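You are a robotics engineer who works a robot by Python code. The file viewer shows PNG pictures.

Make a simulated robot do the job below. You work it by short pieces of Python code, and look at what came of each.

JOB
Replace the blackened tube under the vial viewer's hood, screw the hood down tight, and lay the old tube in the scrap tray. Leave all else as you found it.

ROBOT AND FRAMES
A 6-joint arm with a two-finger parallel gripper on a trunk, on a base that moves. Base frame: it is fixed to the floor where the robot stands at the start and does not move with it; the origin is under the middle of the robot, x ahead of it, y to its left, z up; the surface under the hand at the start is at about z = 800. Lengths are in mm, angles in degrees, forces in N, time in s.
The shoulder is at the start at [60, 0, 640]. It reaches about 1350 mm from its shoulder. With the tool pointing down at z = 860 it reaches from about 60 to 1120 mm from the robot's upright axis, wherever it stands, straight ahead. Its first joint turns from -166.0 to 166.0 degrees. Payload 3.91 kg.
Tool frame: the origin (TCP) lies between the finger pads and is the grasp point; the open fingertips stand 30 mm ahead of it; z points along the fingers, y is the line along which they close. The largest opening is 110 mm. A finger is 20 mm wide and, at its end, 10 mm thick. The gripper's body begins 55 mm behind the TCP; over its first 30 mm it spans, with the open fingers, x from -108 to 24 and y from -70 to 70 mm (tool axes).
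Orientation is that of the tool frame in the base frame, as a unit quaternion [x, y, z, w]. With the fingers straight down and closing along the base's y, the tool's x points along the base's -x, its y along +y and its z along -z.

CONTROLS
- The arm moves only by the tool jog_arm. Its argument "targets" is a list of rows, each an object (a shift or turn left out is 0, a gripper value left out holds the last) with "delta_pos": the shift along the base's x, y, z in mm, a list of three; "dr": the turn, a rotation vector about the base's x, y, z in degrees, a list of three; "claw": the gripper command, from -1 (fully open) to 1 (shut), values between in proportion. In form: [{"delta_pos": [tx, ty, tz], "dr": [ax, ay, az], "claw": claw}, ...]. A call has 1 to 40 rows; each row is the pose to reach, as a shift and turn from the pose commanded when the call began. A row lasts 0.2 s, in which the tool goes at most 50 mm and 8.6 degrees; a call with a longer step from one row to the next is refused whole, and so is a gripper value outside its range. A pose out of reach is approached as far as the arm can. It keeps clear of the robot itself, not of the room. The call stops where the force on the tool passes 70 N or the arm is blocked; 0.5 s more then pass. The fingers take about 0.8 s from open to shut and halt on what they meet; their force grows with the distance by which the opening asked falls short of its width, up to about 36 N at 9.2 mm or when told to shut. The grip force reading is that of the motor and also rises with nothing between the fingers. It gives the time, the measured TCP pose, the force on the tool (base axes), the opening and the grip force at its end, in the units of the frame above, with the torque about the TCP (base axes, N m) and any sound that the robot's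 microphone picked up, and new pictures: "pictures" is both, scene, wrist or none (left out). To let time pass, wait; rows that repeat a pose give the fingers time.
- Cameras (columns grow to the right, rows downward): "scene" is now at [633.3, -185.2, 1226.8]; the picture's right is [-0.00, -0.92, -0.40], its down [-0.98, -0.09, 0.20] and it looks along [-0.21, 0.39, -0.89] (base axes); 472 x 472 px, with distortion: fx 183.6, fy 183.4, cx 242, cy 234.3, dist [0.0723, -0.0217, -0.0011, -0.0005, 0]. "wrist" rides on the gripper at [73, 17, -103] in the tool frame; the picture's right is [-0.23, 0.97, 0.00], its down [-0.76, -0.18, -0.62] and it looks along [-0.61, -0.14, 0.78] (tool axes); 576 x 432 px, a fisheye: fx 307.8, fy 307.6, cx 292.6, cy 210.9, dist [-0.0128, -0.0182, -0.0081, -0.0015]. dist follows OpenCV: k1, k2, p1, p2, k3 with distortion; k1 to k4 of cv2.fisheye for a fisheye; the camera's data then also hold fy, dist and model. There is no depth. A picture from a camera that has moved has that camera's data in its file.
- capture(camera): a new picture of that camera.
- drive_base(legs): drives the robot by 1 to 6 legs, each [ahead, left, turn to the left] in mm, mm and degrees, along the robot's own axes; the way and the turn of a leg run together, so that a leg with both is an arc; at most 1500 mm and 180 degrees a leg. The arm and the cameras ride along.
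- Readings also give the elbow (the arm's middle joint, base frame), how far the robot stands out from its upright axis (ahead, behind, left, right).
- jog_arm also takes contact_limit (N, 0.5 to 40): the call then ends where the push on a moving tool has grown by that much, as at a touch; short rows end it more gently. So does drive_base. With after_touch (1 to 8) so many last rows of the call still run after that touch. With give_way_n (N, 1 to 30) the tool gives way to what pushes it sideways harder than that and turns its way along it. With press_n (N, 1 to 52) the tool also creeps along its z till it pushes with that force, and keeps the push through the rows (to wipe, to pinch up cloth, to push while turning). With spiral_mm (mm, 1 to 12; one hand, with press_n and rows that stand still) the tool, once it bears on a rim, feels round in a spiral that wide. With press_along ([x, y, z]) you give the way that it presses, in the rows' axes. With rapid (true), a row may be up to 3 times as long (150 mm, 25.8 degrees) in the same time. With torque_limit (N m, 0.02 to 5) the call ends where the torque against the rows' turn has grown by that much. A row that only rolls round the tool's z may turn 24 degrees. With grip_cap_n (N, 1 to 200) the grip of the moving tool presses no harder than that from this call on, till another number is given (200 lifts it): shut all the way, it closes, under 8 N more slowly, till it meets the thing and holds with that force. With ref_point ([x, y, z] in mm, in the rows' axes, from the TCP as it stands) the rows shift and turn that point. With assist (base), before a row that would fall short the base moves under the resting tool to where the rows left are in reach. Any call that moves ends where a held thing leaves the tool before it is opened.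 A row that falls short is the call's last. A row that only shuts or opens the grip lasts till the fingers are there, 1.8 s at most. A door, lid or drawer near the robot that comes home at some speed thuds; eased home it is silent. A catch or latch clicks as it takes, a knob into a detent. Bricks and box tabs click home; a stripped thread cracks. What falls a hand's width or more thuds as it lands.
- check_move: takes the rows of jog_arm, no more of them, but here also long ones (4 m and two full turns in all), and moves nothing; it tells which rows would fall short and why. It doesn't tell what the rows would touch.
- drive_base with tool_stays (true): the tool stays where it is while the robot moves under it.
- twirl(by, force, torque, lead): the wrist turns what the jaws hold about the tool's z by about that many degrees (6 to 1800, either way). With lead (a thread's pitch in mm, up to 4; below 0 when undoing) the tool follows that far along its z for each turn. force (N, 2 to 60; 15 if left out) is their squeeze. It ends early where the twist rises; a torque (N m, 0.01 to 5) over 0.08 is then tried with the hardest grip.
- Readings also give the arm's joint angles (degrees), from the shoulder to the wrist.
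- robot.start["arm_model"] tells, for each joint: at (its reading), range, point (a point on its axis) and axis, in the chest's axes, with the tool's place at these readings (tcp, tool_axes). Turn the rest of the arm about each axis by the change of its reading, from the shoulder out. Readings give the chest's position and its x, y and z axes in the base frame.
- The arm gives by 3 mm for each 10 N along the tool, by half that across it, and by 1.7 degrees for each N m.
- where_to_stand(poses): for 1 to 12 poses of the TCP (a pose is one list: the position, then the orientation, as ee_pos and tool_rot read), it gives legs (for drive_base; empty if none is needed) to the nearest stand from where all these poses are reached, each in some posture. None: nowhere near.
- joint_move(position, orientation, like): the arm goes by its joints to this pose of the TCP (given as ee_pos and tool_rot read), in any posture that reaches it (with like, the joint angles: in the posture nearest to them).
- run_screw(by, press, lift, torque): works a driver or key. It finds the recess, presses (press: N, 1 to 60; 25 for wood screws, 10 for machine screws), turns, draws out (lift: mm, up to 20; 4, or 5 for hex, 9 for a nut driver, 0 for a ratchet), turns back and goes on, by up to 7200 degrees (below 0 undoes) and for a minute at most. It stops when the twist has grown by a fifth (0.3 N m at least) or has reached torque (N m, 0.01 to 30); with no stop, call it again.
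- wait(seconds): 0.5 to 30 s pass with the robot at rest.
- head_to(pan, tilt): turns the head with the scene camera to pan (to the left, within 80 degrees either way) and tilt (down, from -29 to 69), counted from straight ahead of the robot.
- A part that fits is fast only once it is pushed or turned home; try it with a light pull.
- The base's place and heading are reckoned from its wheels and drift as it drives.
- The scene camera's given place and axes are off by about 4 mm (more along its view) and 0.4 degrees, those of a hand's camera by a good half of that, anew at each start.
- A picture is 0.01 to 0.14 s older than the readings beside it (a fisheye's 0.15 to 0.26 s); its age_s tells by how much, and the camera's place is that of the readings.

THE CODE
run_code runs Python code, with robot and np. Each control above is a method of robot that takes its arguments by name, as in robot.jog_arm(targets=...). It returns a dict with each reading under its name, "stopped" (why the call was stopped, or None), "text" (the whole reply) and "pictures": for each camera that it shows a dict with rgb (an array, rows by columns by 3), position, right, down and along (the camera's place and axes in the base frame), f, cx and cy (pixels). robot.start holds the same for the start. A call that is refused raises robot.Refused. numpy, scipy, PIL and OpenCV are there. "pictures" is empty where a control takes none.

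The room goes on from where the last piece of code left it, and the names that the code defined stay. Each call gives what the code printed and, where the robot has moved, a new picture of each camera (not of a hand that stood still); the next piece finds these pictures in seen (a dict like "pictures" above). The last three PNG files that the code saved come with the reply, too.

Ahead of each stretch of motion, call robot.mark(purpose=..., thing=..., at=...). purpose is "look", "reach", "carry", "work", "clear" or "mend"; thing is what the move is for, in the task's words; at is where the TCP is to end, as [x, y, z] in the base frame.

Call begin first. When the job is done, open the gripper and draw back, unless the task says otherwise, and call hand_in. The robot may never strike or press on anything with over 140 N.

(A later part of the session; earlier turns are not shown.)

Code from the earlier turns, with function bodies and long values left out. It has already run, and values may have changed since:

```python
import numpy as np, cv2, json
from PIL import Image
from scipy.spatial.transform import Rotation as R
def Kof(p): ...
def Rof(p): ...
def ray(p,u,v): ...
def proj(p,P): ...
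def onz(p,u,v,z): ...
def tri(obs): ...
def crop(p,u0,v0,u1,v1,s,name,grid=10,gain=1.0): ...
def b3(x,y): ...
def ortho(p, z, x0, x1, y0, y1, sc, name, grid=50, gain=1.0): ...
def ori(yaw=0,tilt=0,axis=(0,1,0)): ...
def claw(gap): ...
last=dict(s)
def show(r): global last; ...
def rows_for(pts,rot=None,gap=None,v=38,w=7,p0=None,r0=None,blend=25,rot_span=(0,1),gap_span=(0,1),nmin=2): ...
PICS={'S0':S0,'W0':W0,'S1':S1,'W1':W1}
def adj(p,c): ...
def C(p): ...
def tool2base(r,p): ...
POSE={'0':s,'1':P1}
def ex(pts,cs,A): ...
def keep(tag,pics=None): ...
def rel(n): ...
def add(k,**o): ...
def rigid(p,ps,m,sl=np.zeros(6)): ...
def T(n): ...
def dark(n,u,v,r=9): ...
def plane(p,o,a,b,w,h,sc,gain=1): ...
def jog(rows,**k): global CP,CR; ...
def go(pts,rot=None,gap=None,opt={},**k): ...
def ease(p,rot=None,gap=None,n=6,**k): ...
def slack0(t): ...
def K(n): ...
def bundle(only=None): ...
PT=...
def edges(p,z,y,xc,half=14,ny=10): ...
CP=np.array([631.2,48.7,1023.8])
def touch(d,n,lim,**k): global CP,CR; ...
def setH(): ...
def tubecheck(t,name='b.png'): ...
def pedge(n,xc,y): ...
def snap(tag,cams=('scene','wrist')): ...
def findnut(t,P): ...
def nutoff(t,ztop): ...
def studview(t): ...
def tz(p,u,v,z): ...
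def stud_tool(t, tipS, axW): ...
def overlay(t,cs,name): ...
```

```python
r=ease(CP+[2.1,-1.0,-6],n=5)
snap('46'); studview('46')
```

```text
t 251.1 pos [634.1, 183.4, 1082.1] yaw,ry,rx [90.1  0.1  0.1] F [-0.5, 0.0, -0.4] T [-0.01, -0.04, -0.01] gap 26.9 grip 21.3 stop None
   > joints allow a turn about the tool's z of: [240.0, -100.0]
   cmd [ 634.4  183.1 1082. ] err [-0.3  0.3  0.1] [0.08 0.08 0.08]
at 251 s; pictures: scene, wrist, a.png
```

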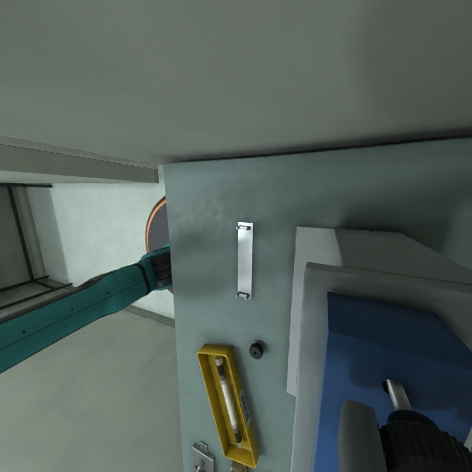

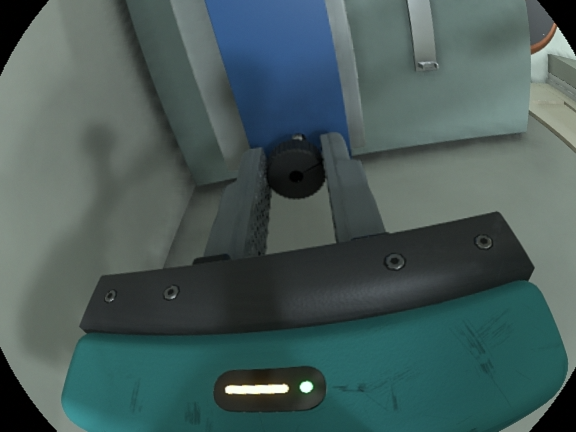

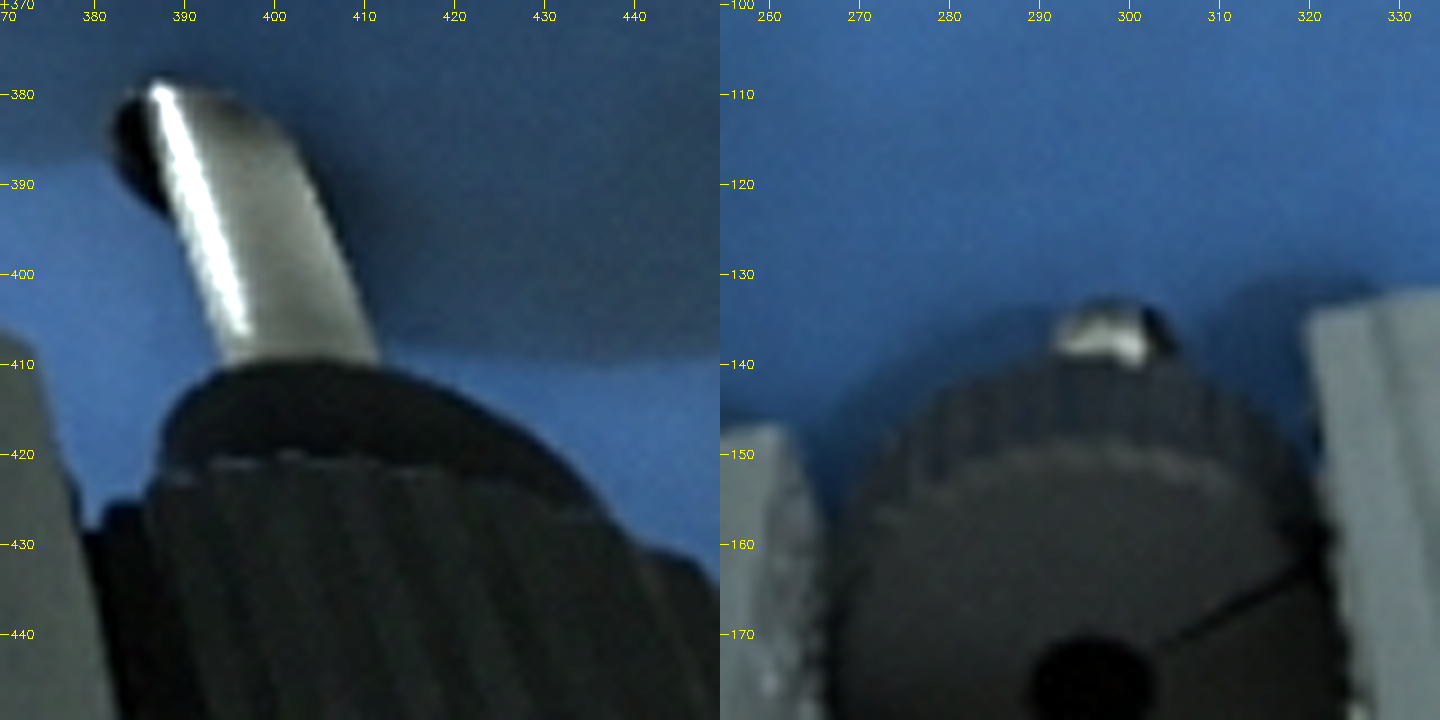

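```python
hz=lambda t:POSE[t]['ee_pos'][2]+slack0(t)[2]-1030
dS=tz(T('S46'),387,379,hz('46'))-tz(T('S45'),392.6,373.3,hz('45')); dW=tz(T('W46'),298.7,132.6,hz('46'))-tz(T('W45'),291.7,129.5,hz('45'))
print(dS.round(2),dW.round(2)); off=np.array([.75,-2.6])+(dS+dW)[:2]/2; ob=np.array([-off[1],-off[0]]); print('stud - nut, base',ob)
r=jog([{'delta_pos':[ob[0]*.5,ob[1]*.5,-.7]},{'delta_pos':[ob[0]*.9,ob[1]*.9,-1.8]}])
snap('47'); studview('47')
```

```text
[-0.86  3.58 -5.52] [-0.36  3.87 -5.52]
stud - nut, base [-1.12382023 -0.13945146]
t 251.8 pos [632.7, 182.9, 1081.2] yaw,ry,rx [90.1  0.1  0.1] F [-1.0, -0.2, 0.2] T [0.0, 0.01, -0.01] gap 26.9 grip 20.6 stop None
   > joints allow a turn about the tool's z of: [240.0, -100.0]
   cmd [ 633.4  183.  1080.2] err [-0.7 -0.1  1. ] [0.08 0.08 0.08]
at 252 s; pictures: scene, wrist, a.png
```

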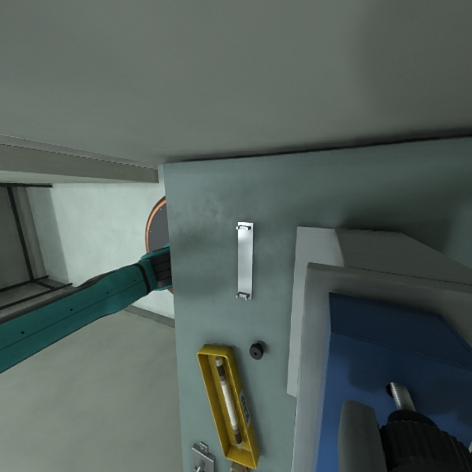

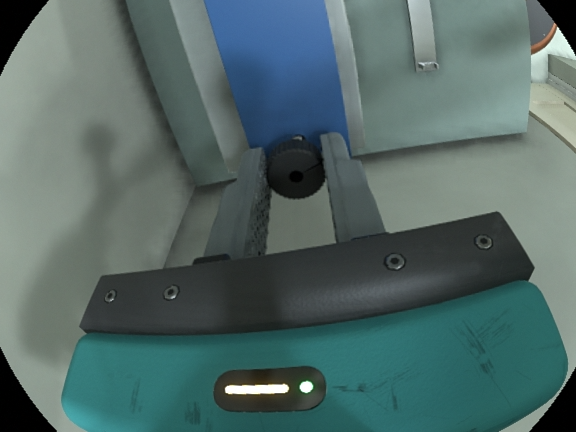

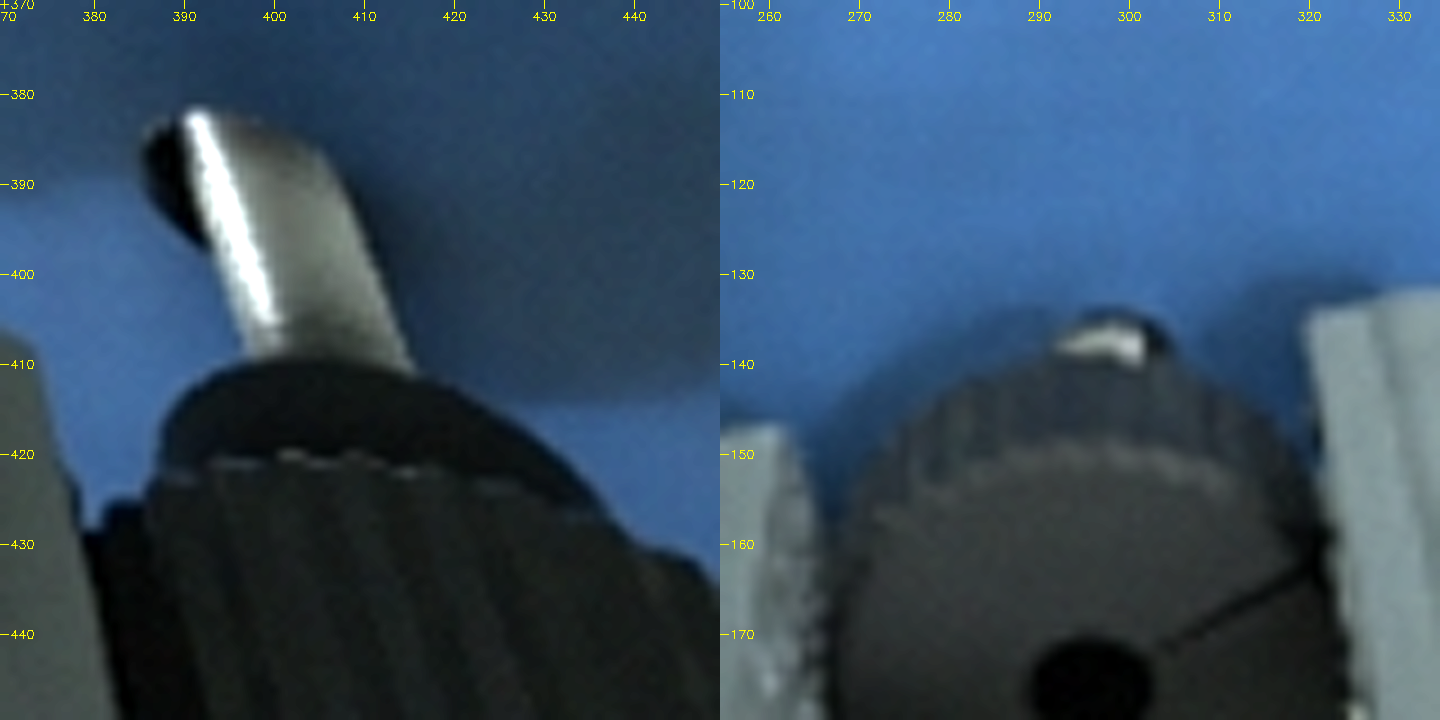

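```python
r=touch([0,0,-15],12,4)
snap('48'); studview('48')
```

```text
t 254.4 pos [632.4, 182.9, 1070.1] yaw,ry,rx [90.   0.2 -0.2] F [-1.3, -2.0, 1.2] T [0.01, -0.09, 0.04] gap 26.8 grip 20.7 stop stopped in row 11: the force on the tool changed by as much as was asked; the commanded pose now lies on the row's line, as far along as the tool got
   > joints allow a turn about the tool's z of: [240.0, -100.0]
   > stopped in row 11: the force on the tool changed by as much as was asked; the commanded pose now lies on the row's line, as far along as the tool got
   cmd [ 632.4  182.9 1070.1] err [0. 0. 0.] [0. 0. 0.]
at 254 s; pictures: scene, wrist, a.png
```

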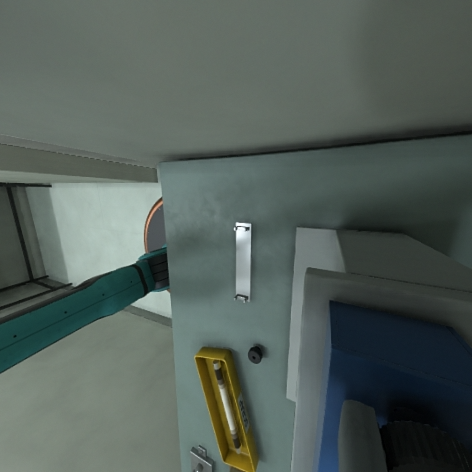

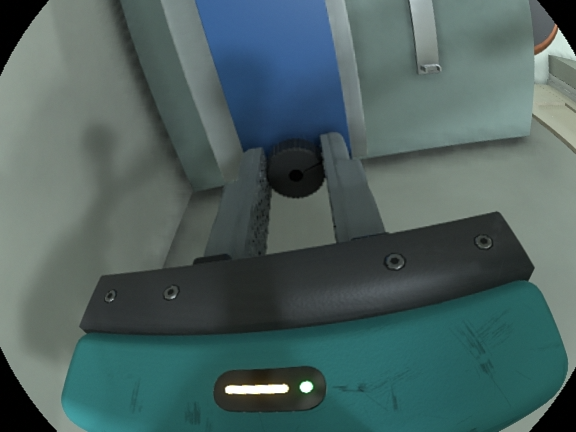

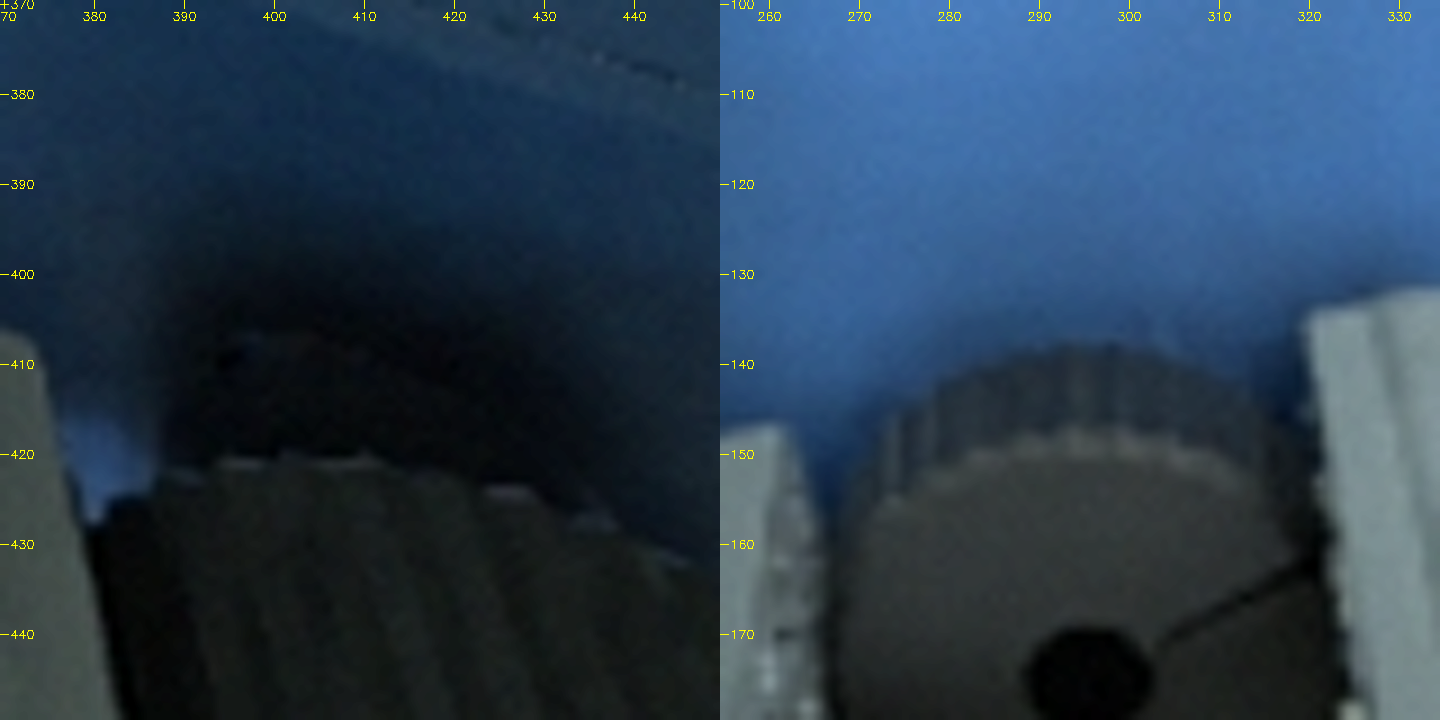

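```python
robot.mark(purpose='work',thing="left thumb nut of the hood",at=[632.3,183.5,1065])
r=jog([{'delta_pos':[-.5,.3,-.5]}],grip_cap_n=200)
r=show(robot.twirl(by=1800,force=15,torque=0.4,lead=1)); print(r['joint angles'])
snap('49'); studview('49')
```

```text
t 254.9 pos [632.4, 182.9, 1070.1] yaw,ry,rx [90.   0.2 -0. ] F [-0.9, -6.3, 0.0] T [-0.24, -0.08, 0.02] gap 26.4 grip 35.4 stop None
   > joints allow a turn about the tool's z of: [240.0, -100.0]
   cmd [ 632.9  183.3 1069.6] err [-0.5 -0.4  0.5] [ 0.    0.16 -0.  ]
t 313.2 pos [631.7, 184.1, 1066.8] yaw,ry,rx [-1.302e+02 -1.000e-01  0.000e+00] F [-0.6, 0.1, 0.0] T [0.02, -0.01, -0.04] gap 42.0 grip 0.1 stop None
   > mean force: [-0.17, -0.57, 0.22]
   > fingers rolled: 1480.0
   > strokes: 9
[-17.9, 0.3, 0.0, 90.2, 0.0, 89.2, 148.1]
at 313 s; pictures: scene, wrist, a.png
```

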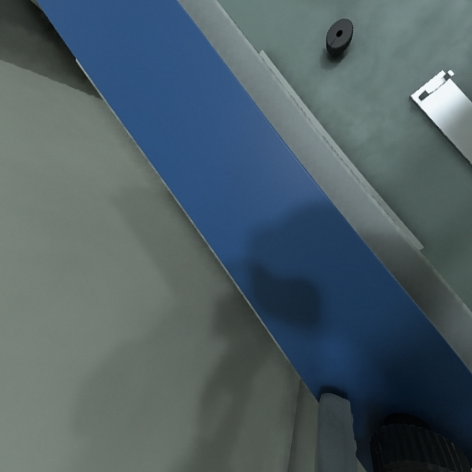

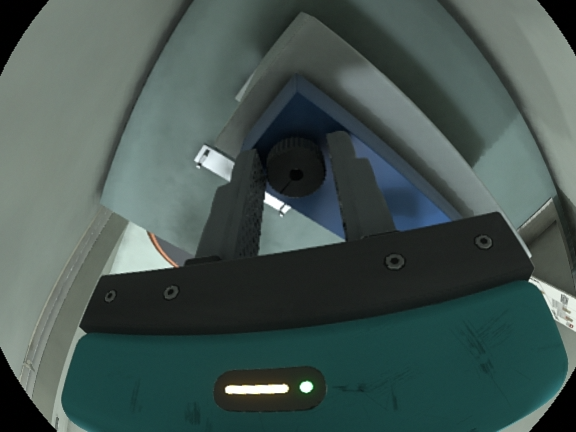

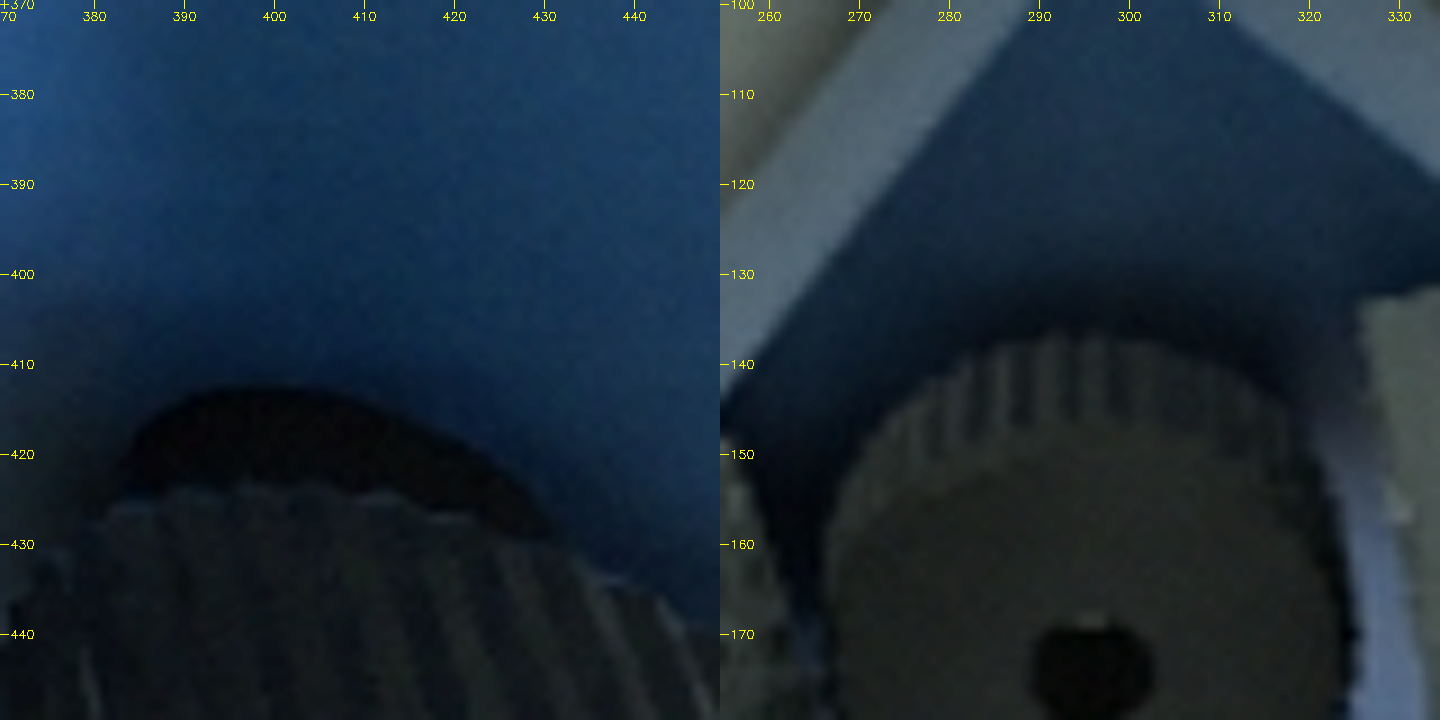

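```python
def markangle(t,z=1050.4,c=None):
    p=K('W'+t); b=dark('W'+t,*(c if c is not None else (295,173)),11); C0=onz(p,*b,z); g=p['rgb'].astype(np.float32).mean(2); v=[]
    A=np.arange(0,360,1.)
    for a in np.radians(A):
        rr=np.linspace(6,11.5,12); uv=proj(p,C0+np.c_[rr*np.cos(a),rr*np.sin(a),0*rr]).astype(np.float32)
        v.append(cv2.remap(g,uv[None,:,0],uv[None,:,1],cv2.INTER_LINEAR).mean())
    v=np.array(v); d=v-(np.roll(v,9)+np.roll(v,-9))/2; return A[np.argmin(d)]
print([(t,markangle(t)) for t in ('2','9','10','48','49')])
r=show(robot.twirl(by=720,force=15,torque=0.4,lead=1)); print(r['joint angles'])
snap('50'); print(markangle('50')); studview('50')
```

```text
[('2', np.float64(266.0)), ('9', np.float64(267.0)), ('10', np.float64(271.0)), ('48', np.float64(200.0)), ('49', np.float64(180.0))]
t 356.2 pos [633.7, 184.1, 1066.7] yaw,ry,rx [58.1  0.3 -0.2] F [0.8, -0.3, -0.3] T [-0.03, 0.02, 0.0] gap 42.0 grip 0.0 stop the twist at the wrist rose to the torque asked for
   > mean force: [-1.09, 0.37, 0.21]
   > fingers rolled: 410.0
   > strokes: 8
   > stopped: the twist at the wrist rose to the torque asked for
[-17.9, 0.5, 0.0, 90.0, -0.1, 89.6, -40.3]
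172.0
at 356 s; pictures: scene, wrist, a.png
```

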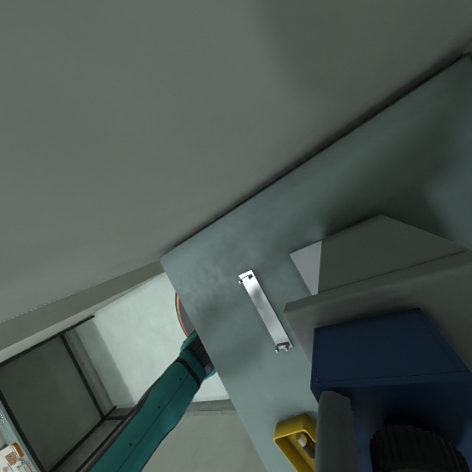

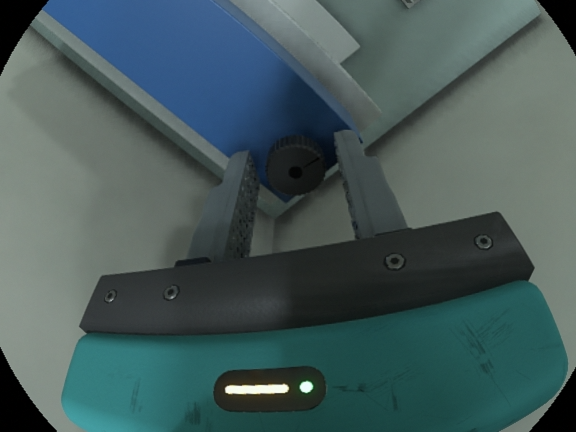

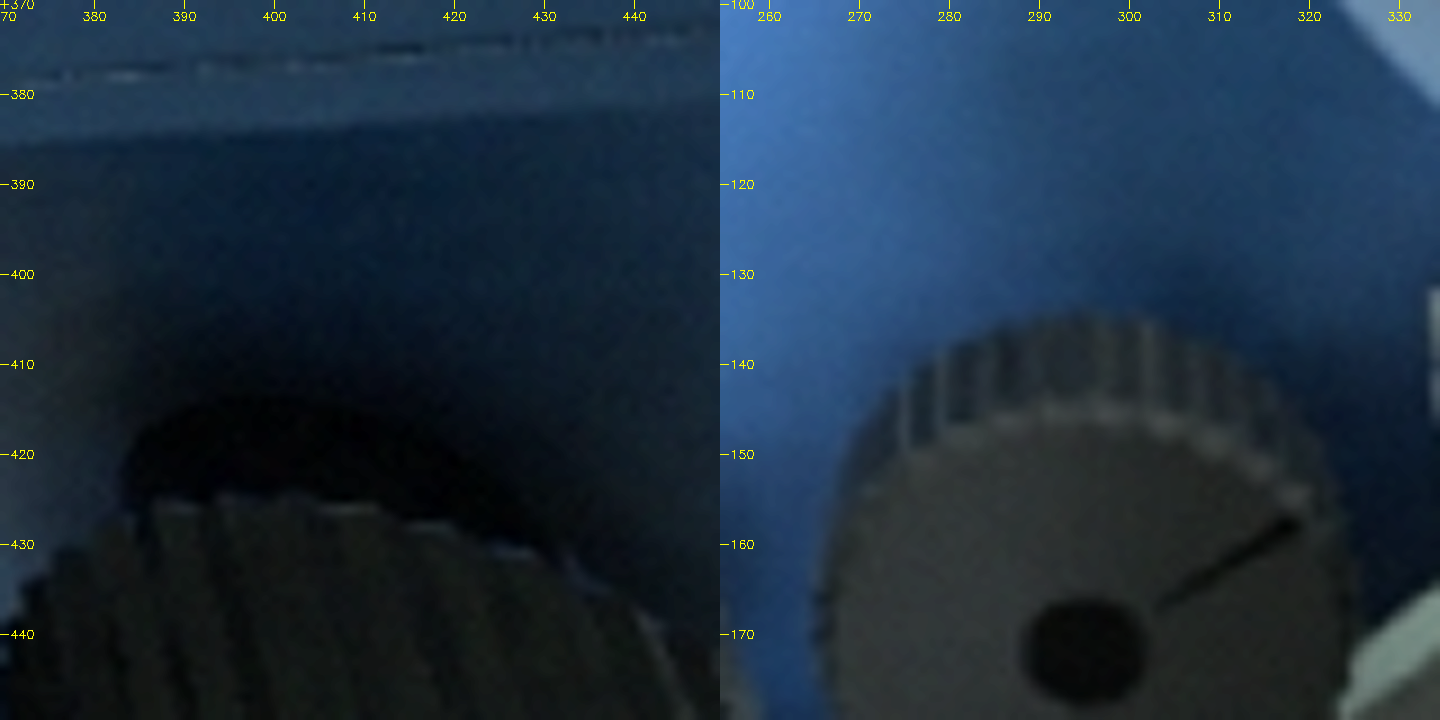

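```python
CP=np.array([632.7,184,1066.5]); CR=R.from_quat(last['tool_rot'])
robot.mark(purpose='clear',thing="left thumb nut of the hood",at=[632.7,184,1097])
r=ease(CP+[0,0,31],n=5)
snap('51'); N=findnut('51',[632.3,184,1050.4]); findnut('8',[632.3,184,1050.4])
crop(PICS['S51'],300,250,472,450,6,'a.png',gain=2.2); crop(PICS['W51'],240,80,400,220,8,'b.png',gain=1.7)
```

```text
t 357.6 pos [632.6, 186.4, 1097.4] yaw,ry,rx [58.2  0.2 -0.1] F [-0.2, -0.1, 0.3] T [0.04, -0.02, 0.03] gap 42.0 grip 0.1 stop None
   > joints allow a turn about the tool's z of: [210.0, -130.0]
   cmd [ 632.7  184.  1097.5] err [-0.1  2.4 -0.1] [ 0.06 -0.1   0.1 ]
(np.float64(401.1), np.float64(403.92)) (np.float64(293.89), np.float64(144.2)) (array([ 633.1,  185.2, 1051.9]), [0.1, 0.1]) [ 633.7  185.7 1050.4] [ 632.8  183.7 1050.4] slack [ 0.2 -1.2  0.5]
(np.float64(404.22), np.float64(406.58)) (np.float64(292.43), np.float64(141.65)) (array([ 632.5,  183.9, 1050.5]), [0.4, 0.4]) [ 632.5  184.2 1050.4] [ 632.3  183.4 1050.4] slack [ 0.5 -0.2  0.4]
at 358 s; pictures: scene, wrist, a.png, b.png
```

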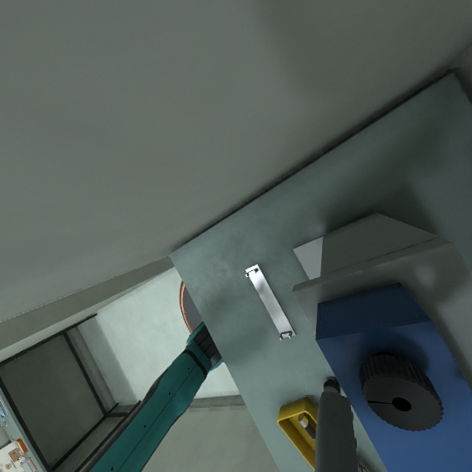

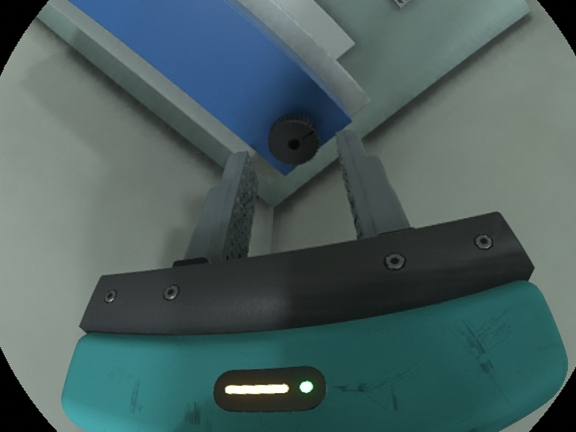

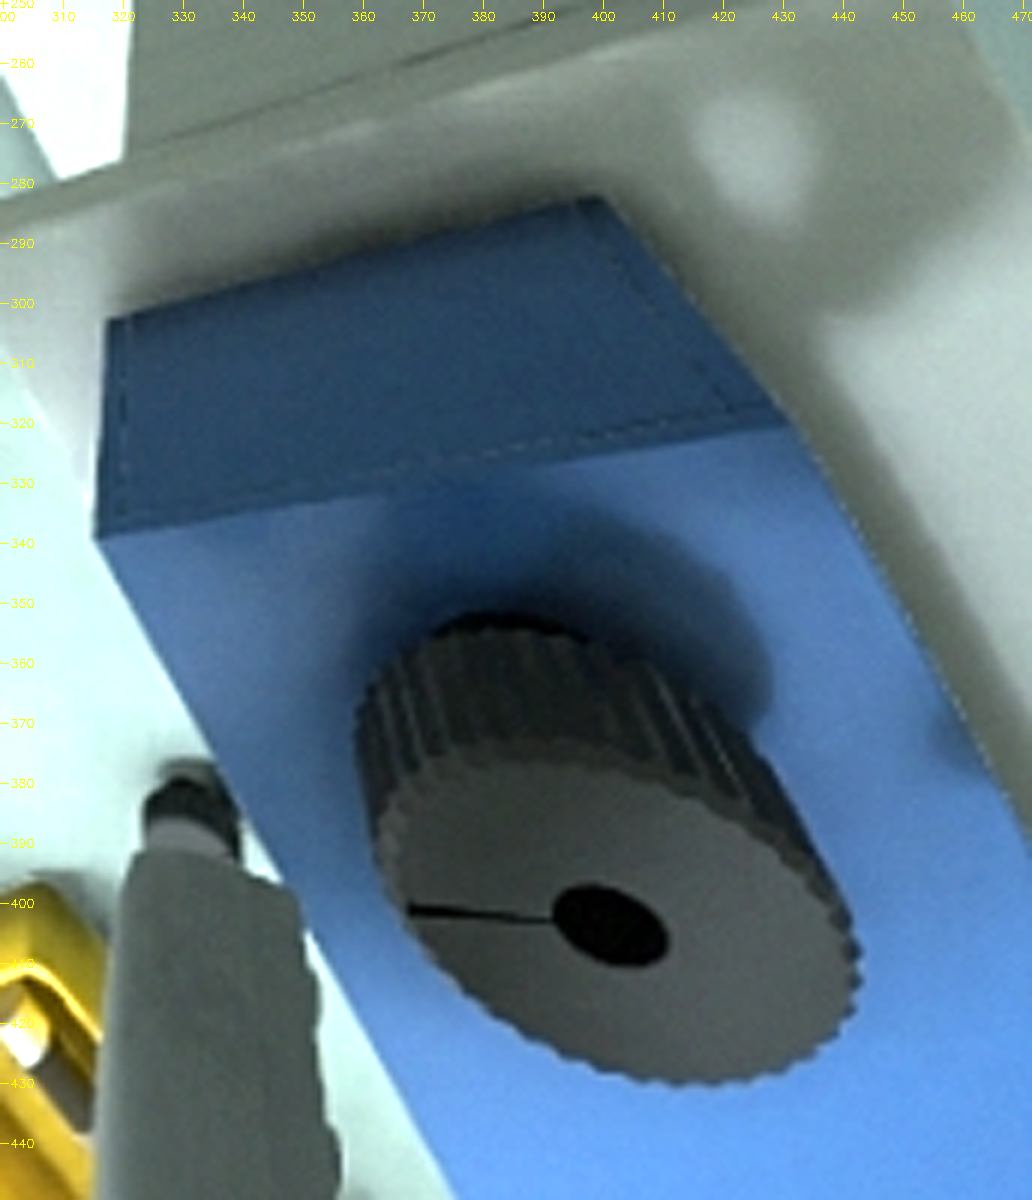

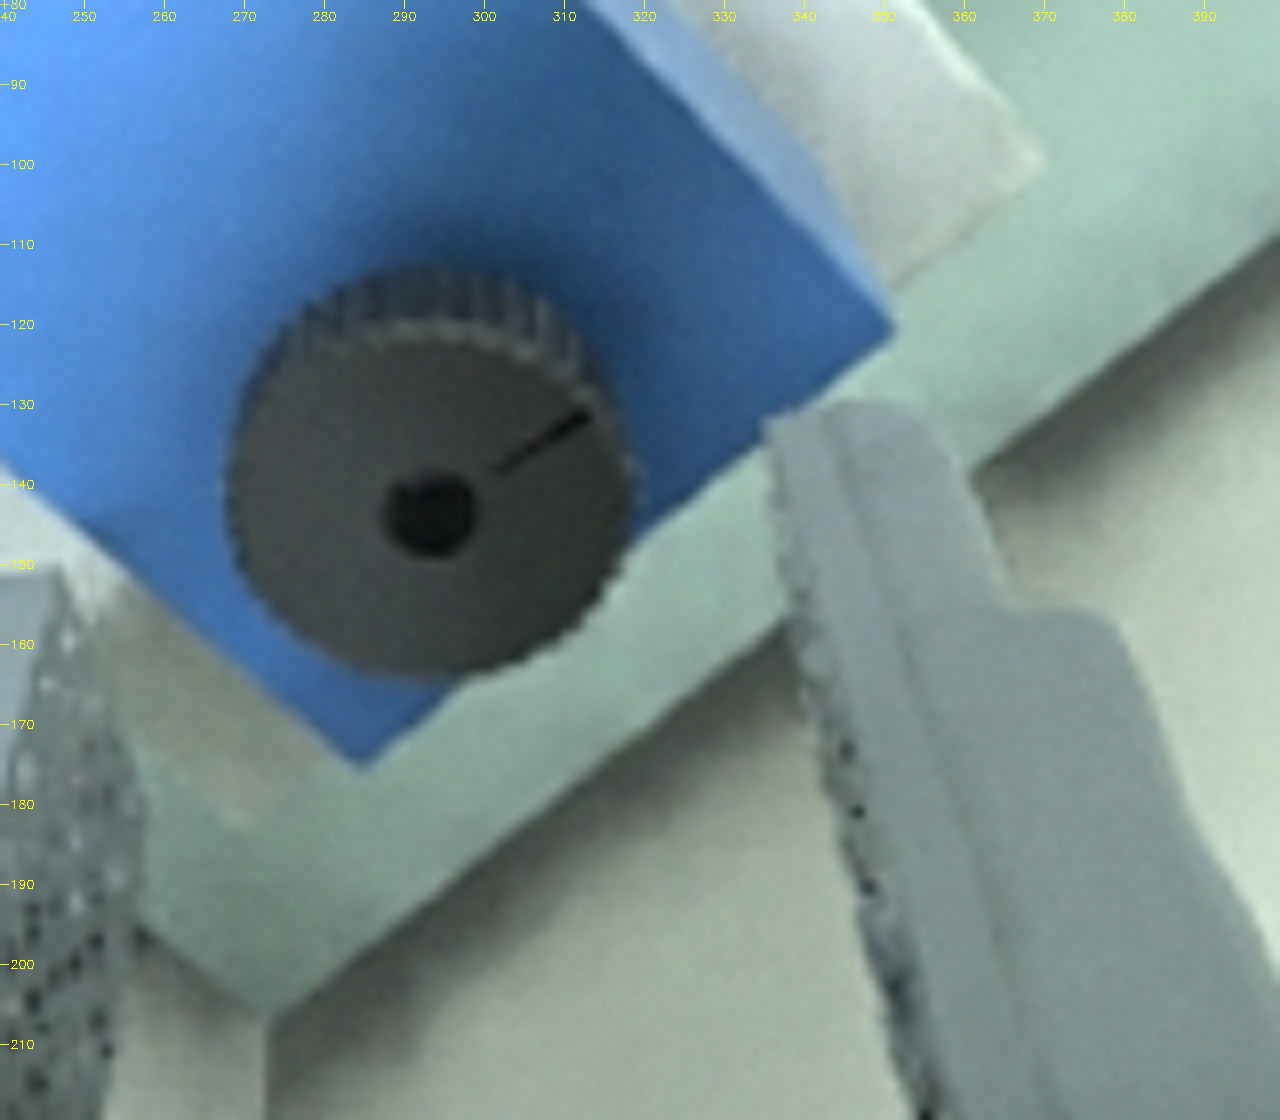

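```python
a=tri([(K('S51'),315,339.5),(K('W51'),351.7,120.7)]); b=tri([(K('S51'),431.8,320),(K('W51'),284.8,176.2)])
print(a,b,'nut above hood',N[2]-(a[0][2]+b[0][2])/2)
print('start',1050.5-tri([(K('S8'),349.6,400.8),(K('W8'),306.2,72.5)])[0][2],PT['nutL'][2]-(PT['hoodTFL'][2]+PT['hoodTBL'][2])/2,PT['nutR'][2]-(PT['hoodTFR'][2]+PT['hoodTBR'][2])/2)
print(onz(K('W44'),*dark('W44',260,51,12),820.3),onz(K('W42'),*dark('W42',260,35,10),820.3))
if abs(N[2]-(a[0][2]+b[0][2])/2-20.5)<0.7:
    robot.mark(purpose='reach',thing="right thumb nut of the hood",at=[491.6,-46,834.5])
    r=go([[600,135,1103],[492,-20,1085],[492,-46,960],[492,-46,866]],ori(90),blend=60,rot_span=(0,.6))
    snap('52'); N=findnut('52',[491.6,-46,820.3])
```

```text
(array([ 604.5,  204.7, 1031.5]), [0.2, 0.2]) (array([ 659.9,  204.4, 1032.1]), [0.2, 0.2]) nut above hood 20.100000000000136
start 20.90000000000009 20.515690531224436 20.34987190985612
[491.82032191 -44.5538411  820.3       ] [491.43394484 -44.11417068 820.3       ]
t 361.5 pos [492.7, -44.1, 869.0] yaw,ry,rx [90.5  0.   0.3] F [0.4, 0.1, -0.1] T [0.0, -0.01, -0.02] gap 42.0 grip 0.0 stop None
   > joints allow a turn about the tool's z of: [260.0, -70.0]
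   cmd [492. -46. 866.] err [0.7 1.9 3. ] [ 0.32 -0.    0.49]
(np.float64(397.98), np.float64(398.98)) (np.float64(294.77), np.float64(142.55)) (array([492.1, -43.8, 820.1]), [0.1, 0.1]) [492.2 -43.9 820.3] [491.9 -43.6 820.3] slack [-0.3 -0.4 -1. ]
at 361 s; pictures: scene, wrist
```

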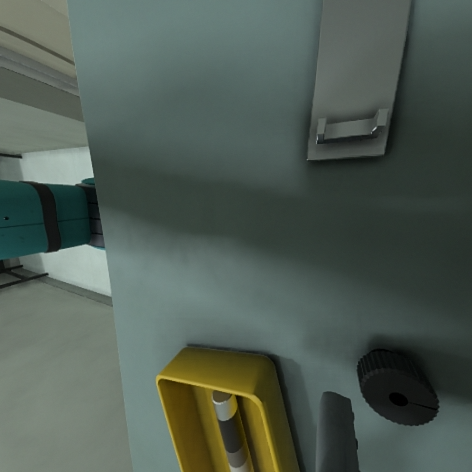

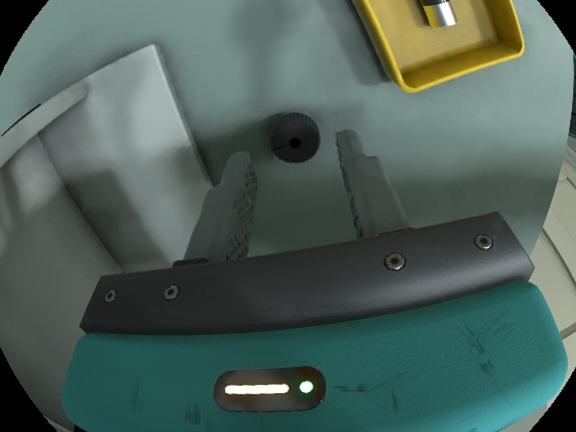

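```python
r=ease([491.8,-44.7,833],n=7)
snap('53'); o=nutoff('53',820.3)
d=[float(np.clip(v,-2,2))*.8 if abs(v)>.7 else 0 for v in o[:2]]+[0]
r=jog([{'delta_pos':d,'claw':claw(33)},{'delta_pos':d,'claw':1}])
snap('54'); o=nutoff('54',820.3)
robot.mark(purpose='carry',thing="right thumb nut of the hood",at=[630,-86.2,1069])
tx,ty=630.0-o[0],-86.2-o[1]
r=go([[492,-44.7,980],[520,-60,1125],[tx,ty,1125],[tx,ty,1087]],blend=70)
snap('55'); studview('55')
```

```text
t 363.2 pos [492.4, -44.0, 833.4] yaw,ry,rx [90.5  0.   0.3] F [0.1, 1.2, -0.5] T [-0.03, 0.03, -0.01] gap 42.0 grip 0.0 stop None
   > joints allow a turn about the tool's z of: [260.0, -70.0]
   cmd [491.8 -44.7 833. ] err [0.6 0.7 0.4] [ 0.32 -0.    0.49]
px (np.float64(297.13), np.float64(172.13)) tool [ 1.7   1.43 13.06] base off [ -1.42  -1.64 -13.07]
t 363.8 pos [492.3, -45.5, 833.7] yaw,ry,rx [90.3  0.   0.5] F [0.3, 0.0, -0.2] T [0.0, 0.02, 0.01] gap 26.3 grip 35.9 stop None
   > joints allow a turn about the tool's z of: [260.0, -70.0]
   cmd [490.7 -46.  833. ] err [1.6 0.5 0.7] [ 0.49 -0.    0.32]
px (np.float64(294.54), np.float64(174.27)) tool [ 0.65  0.03 13.42] base off [ -0.03  -0.54 -13.42]
t 367.0 pos [628.2, -84.8, 1088.3] yaw,ry,rx [90.4 -0.2  0.3] F [0.2, 0.4, 0.4] T [-0.02, 0.02, -0.02] gap 26.3 grip 36.6 stop None
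   > joints allow a turn about the tool's z of: [270.0, -70.0]
   cmd [ 630.   -85.7 1087. ] err [-1.8  0.9  1.3] [ 0.32 -0.16  0.41]
at 367 s; pictures: scene, wrist, a.png
```

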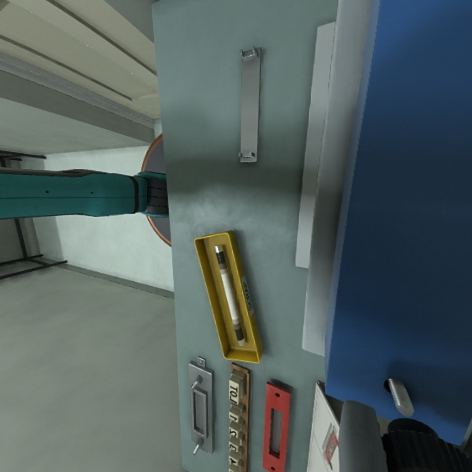

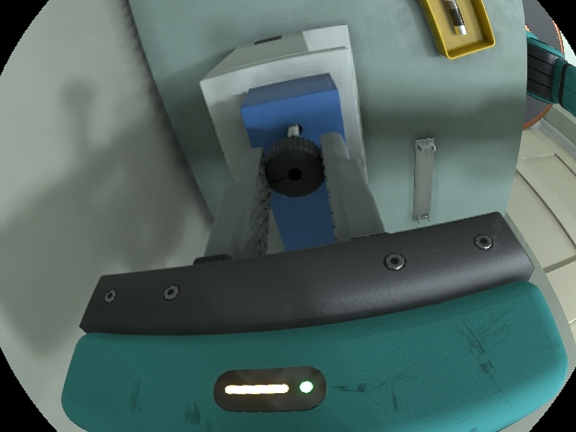

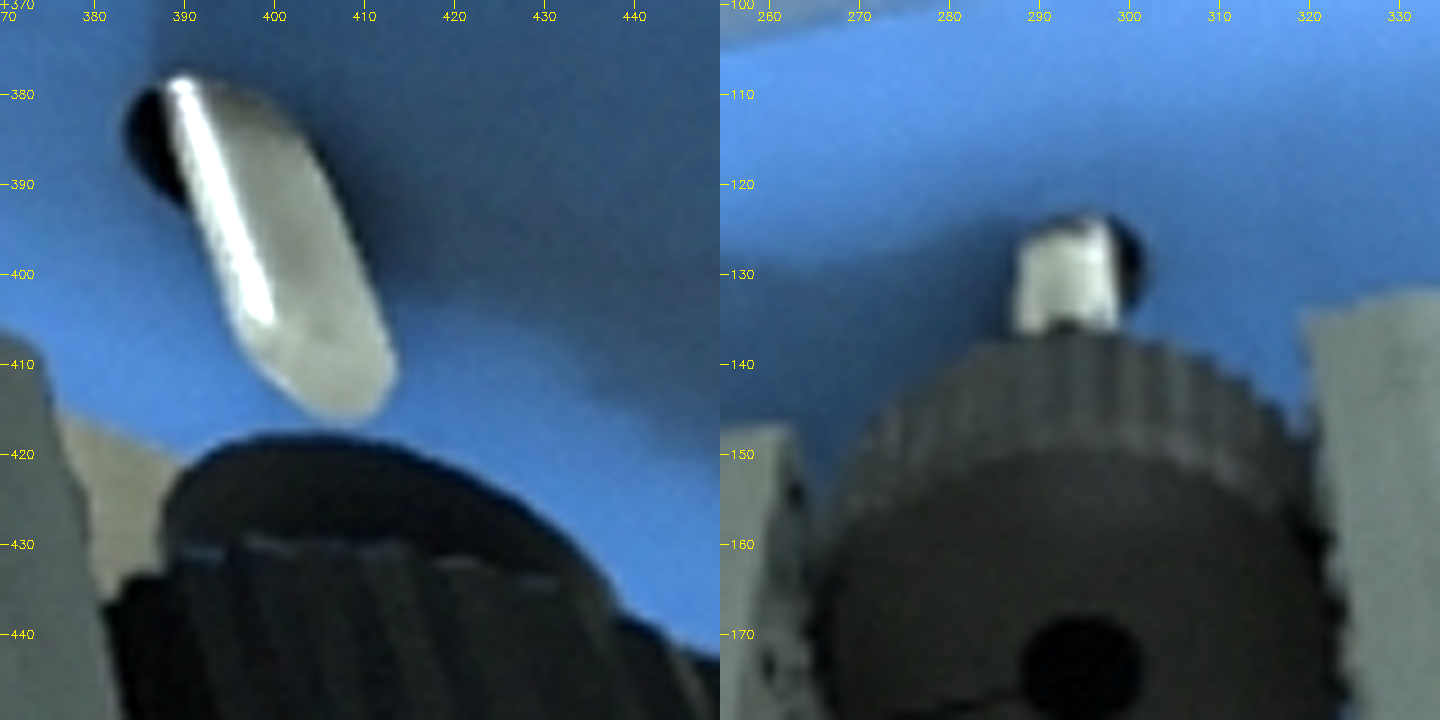

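```python
stud_tool('55',(406.3,412),(293.1,128.3))
nutS=np.array([-2.6,-.3])+(tz(T('S55'),405.5,417.6,33.5)-tz(T('S45'),405,409.3,34.6))[:2]; print('nut by scene',nutS,'nut by wrist',[.65,.03], slack0('55'))
```

```text
cut [-0.88 -0.86 42.61] | on height [ 0.7  -1.52 44.12] | wrist at hood top [ 4.1   0.25 57.42]
nut by scene [-0.28841835 -0.45484978] nut by wrist [0.65, 0.03] [ 0.0205263   0.4771766  -0.88370175  0.          0.          0.        ]
at 367 s; pictures: none, as the robot has not moved
```

```python
r=ease([629.6,-86.1,1080],n=6)
snap('56'); studview('56')
```

```text
t 368.6 pos [629.3, -85.7, 1079.9] yaw,ry,rx [90.4  0.1  0.4] F [0.1, 0.2, -0.8] T [-0.01, 0.01, -0.04] gap 26.3 grip 35.8 stop None
   > joints allow a turn about the tool's z of: [270.0, -70.0]
   cmd [ 629.6  -86.1 1080. ] err [-0.3  0.4 -0.1] [0.41 0.08 0.41]
at 369 s; pictures: scene, wrist, a.png
```

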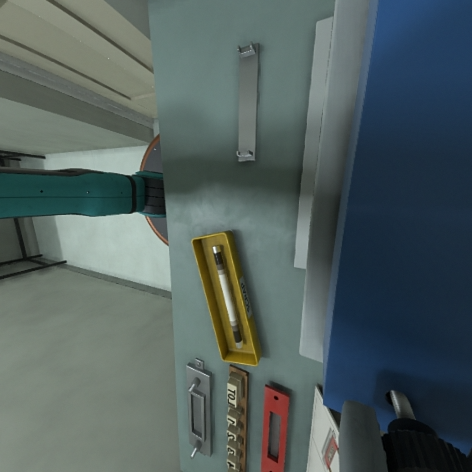

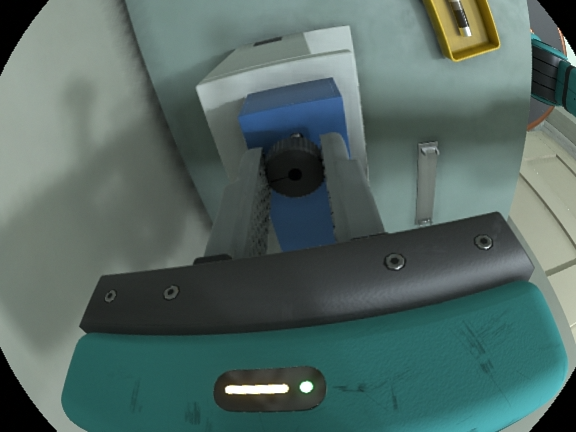

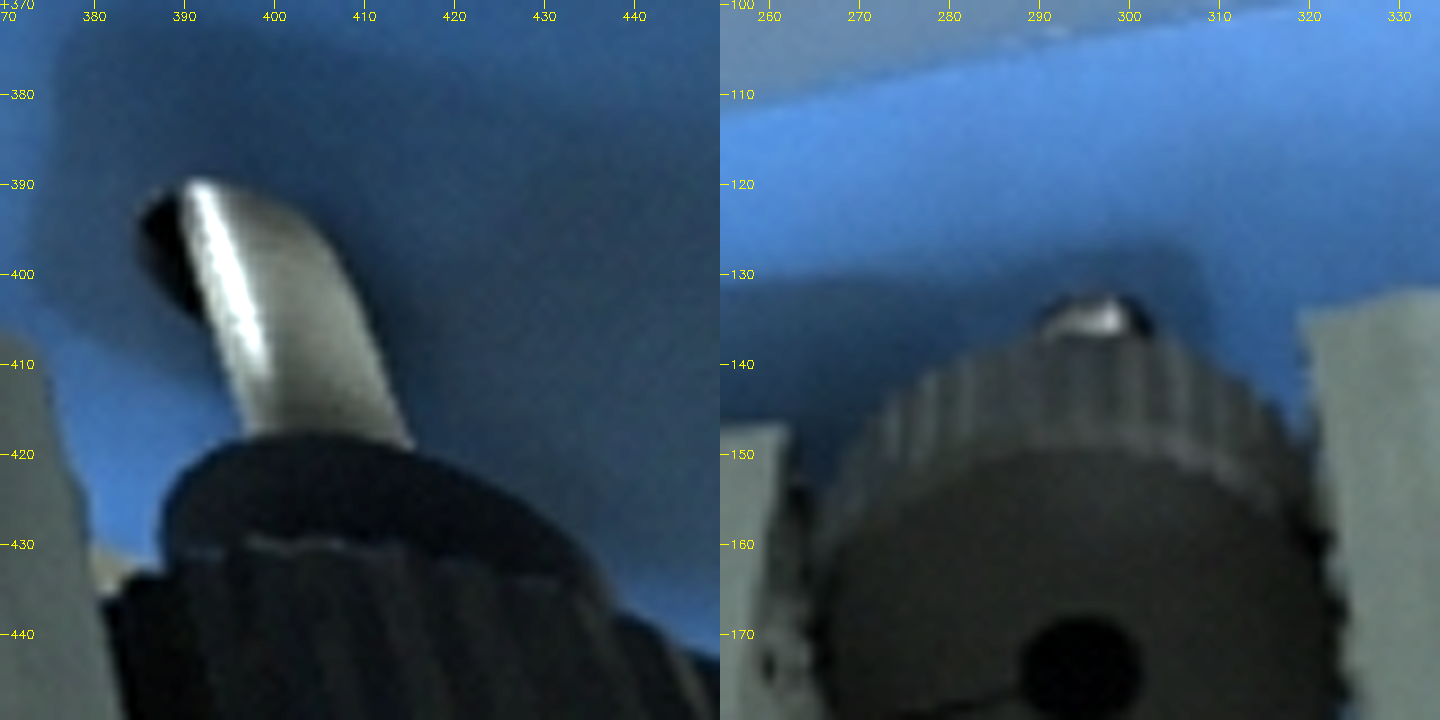

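```python
r=touch([0,0,-15],12,4)
snap('57'); print(markangle('57'))
if r['stopped'] and r['ee_pos'][2]<1072:
    robot.mark(purpose='work',thing="right thumb nut of the hood",at=[629.7,-86.2,1064.5])
    r=show(robot.twirl(by=1800,force=25,torque=0.4,lead=1)); print(r['joint angles'])
    snap('58'); print(markangle('58')); studview('58')
```

```text
t 371.1 pos [630.1, -85.9, 1069.0] yaw,ry,rx [90.4  0.1  0.4] F [-3.7, 0.9, 0.7] T [-0.03, 0.04, -0.04] gap 26.3 grip 35.5 stop stopped in row 10: the force on the tool changed by as much as was asked; the commanded pose now lies on the row's line, as far along as the tool got
   > joints allow a turn about the tool's z of: [270.0, -70.0]
   > stopped in row 10: the force on the tool changed by as much as was asked; the commanded pose now lies on the row's line, as far along as the tool got
   cmd [ 630.1  -85.9 1069. ] err [0. 0. 0.] [0. 0. 0.]
7.0
t 430.8 pos [629.9, -84.7, 1064.0] yaw,ry,rx [-69.2   0.2   0.4] F [-0.8, 0.5, 0.3] T [0.02, 0.02, -0.01] gap 41.5 grip 0.1 stop the twist at the wrist rose to the torque asked for
   > mean force: [0.41, 0.53, 0.08]
   > fingers rolled: 1456.0
   > strokes: 10
   > stopped: the twist at the wrist rose to the torque asked for
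[8.7, -2.1, 0.0, 93.0, 0.4, 89.1, 60.6]
336.0
at 431 s; pictures: scene, wrist, a.png
```

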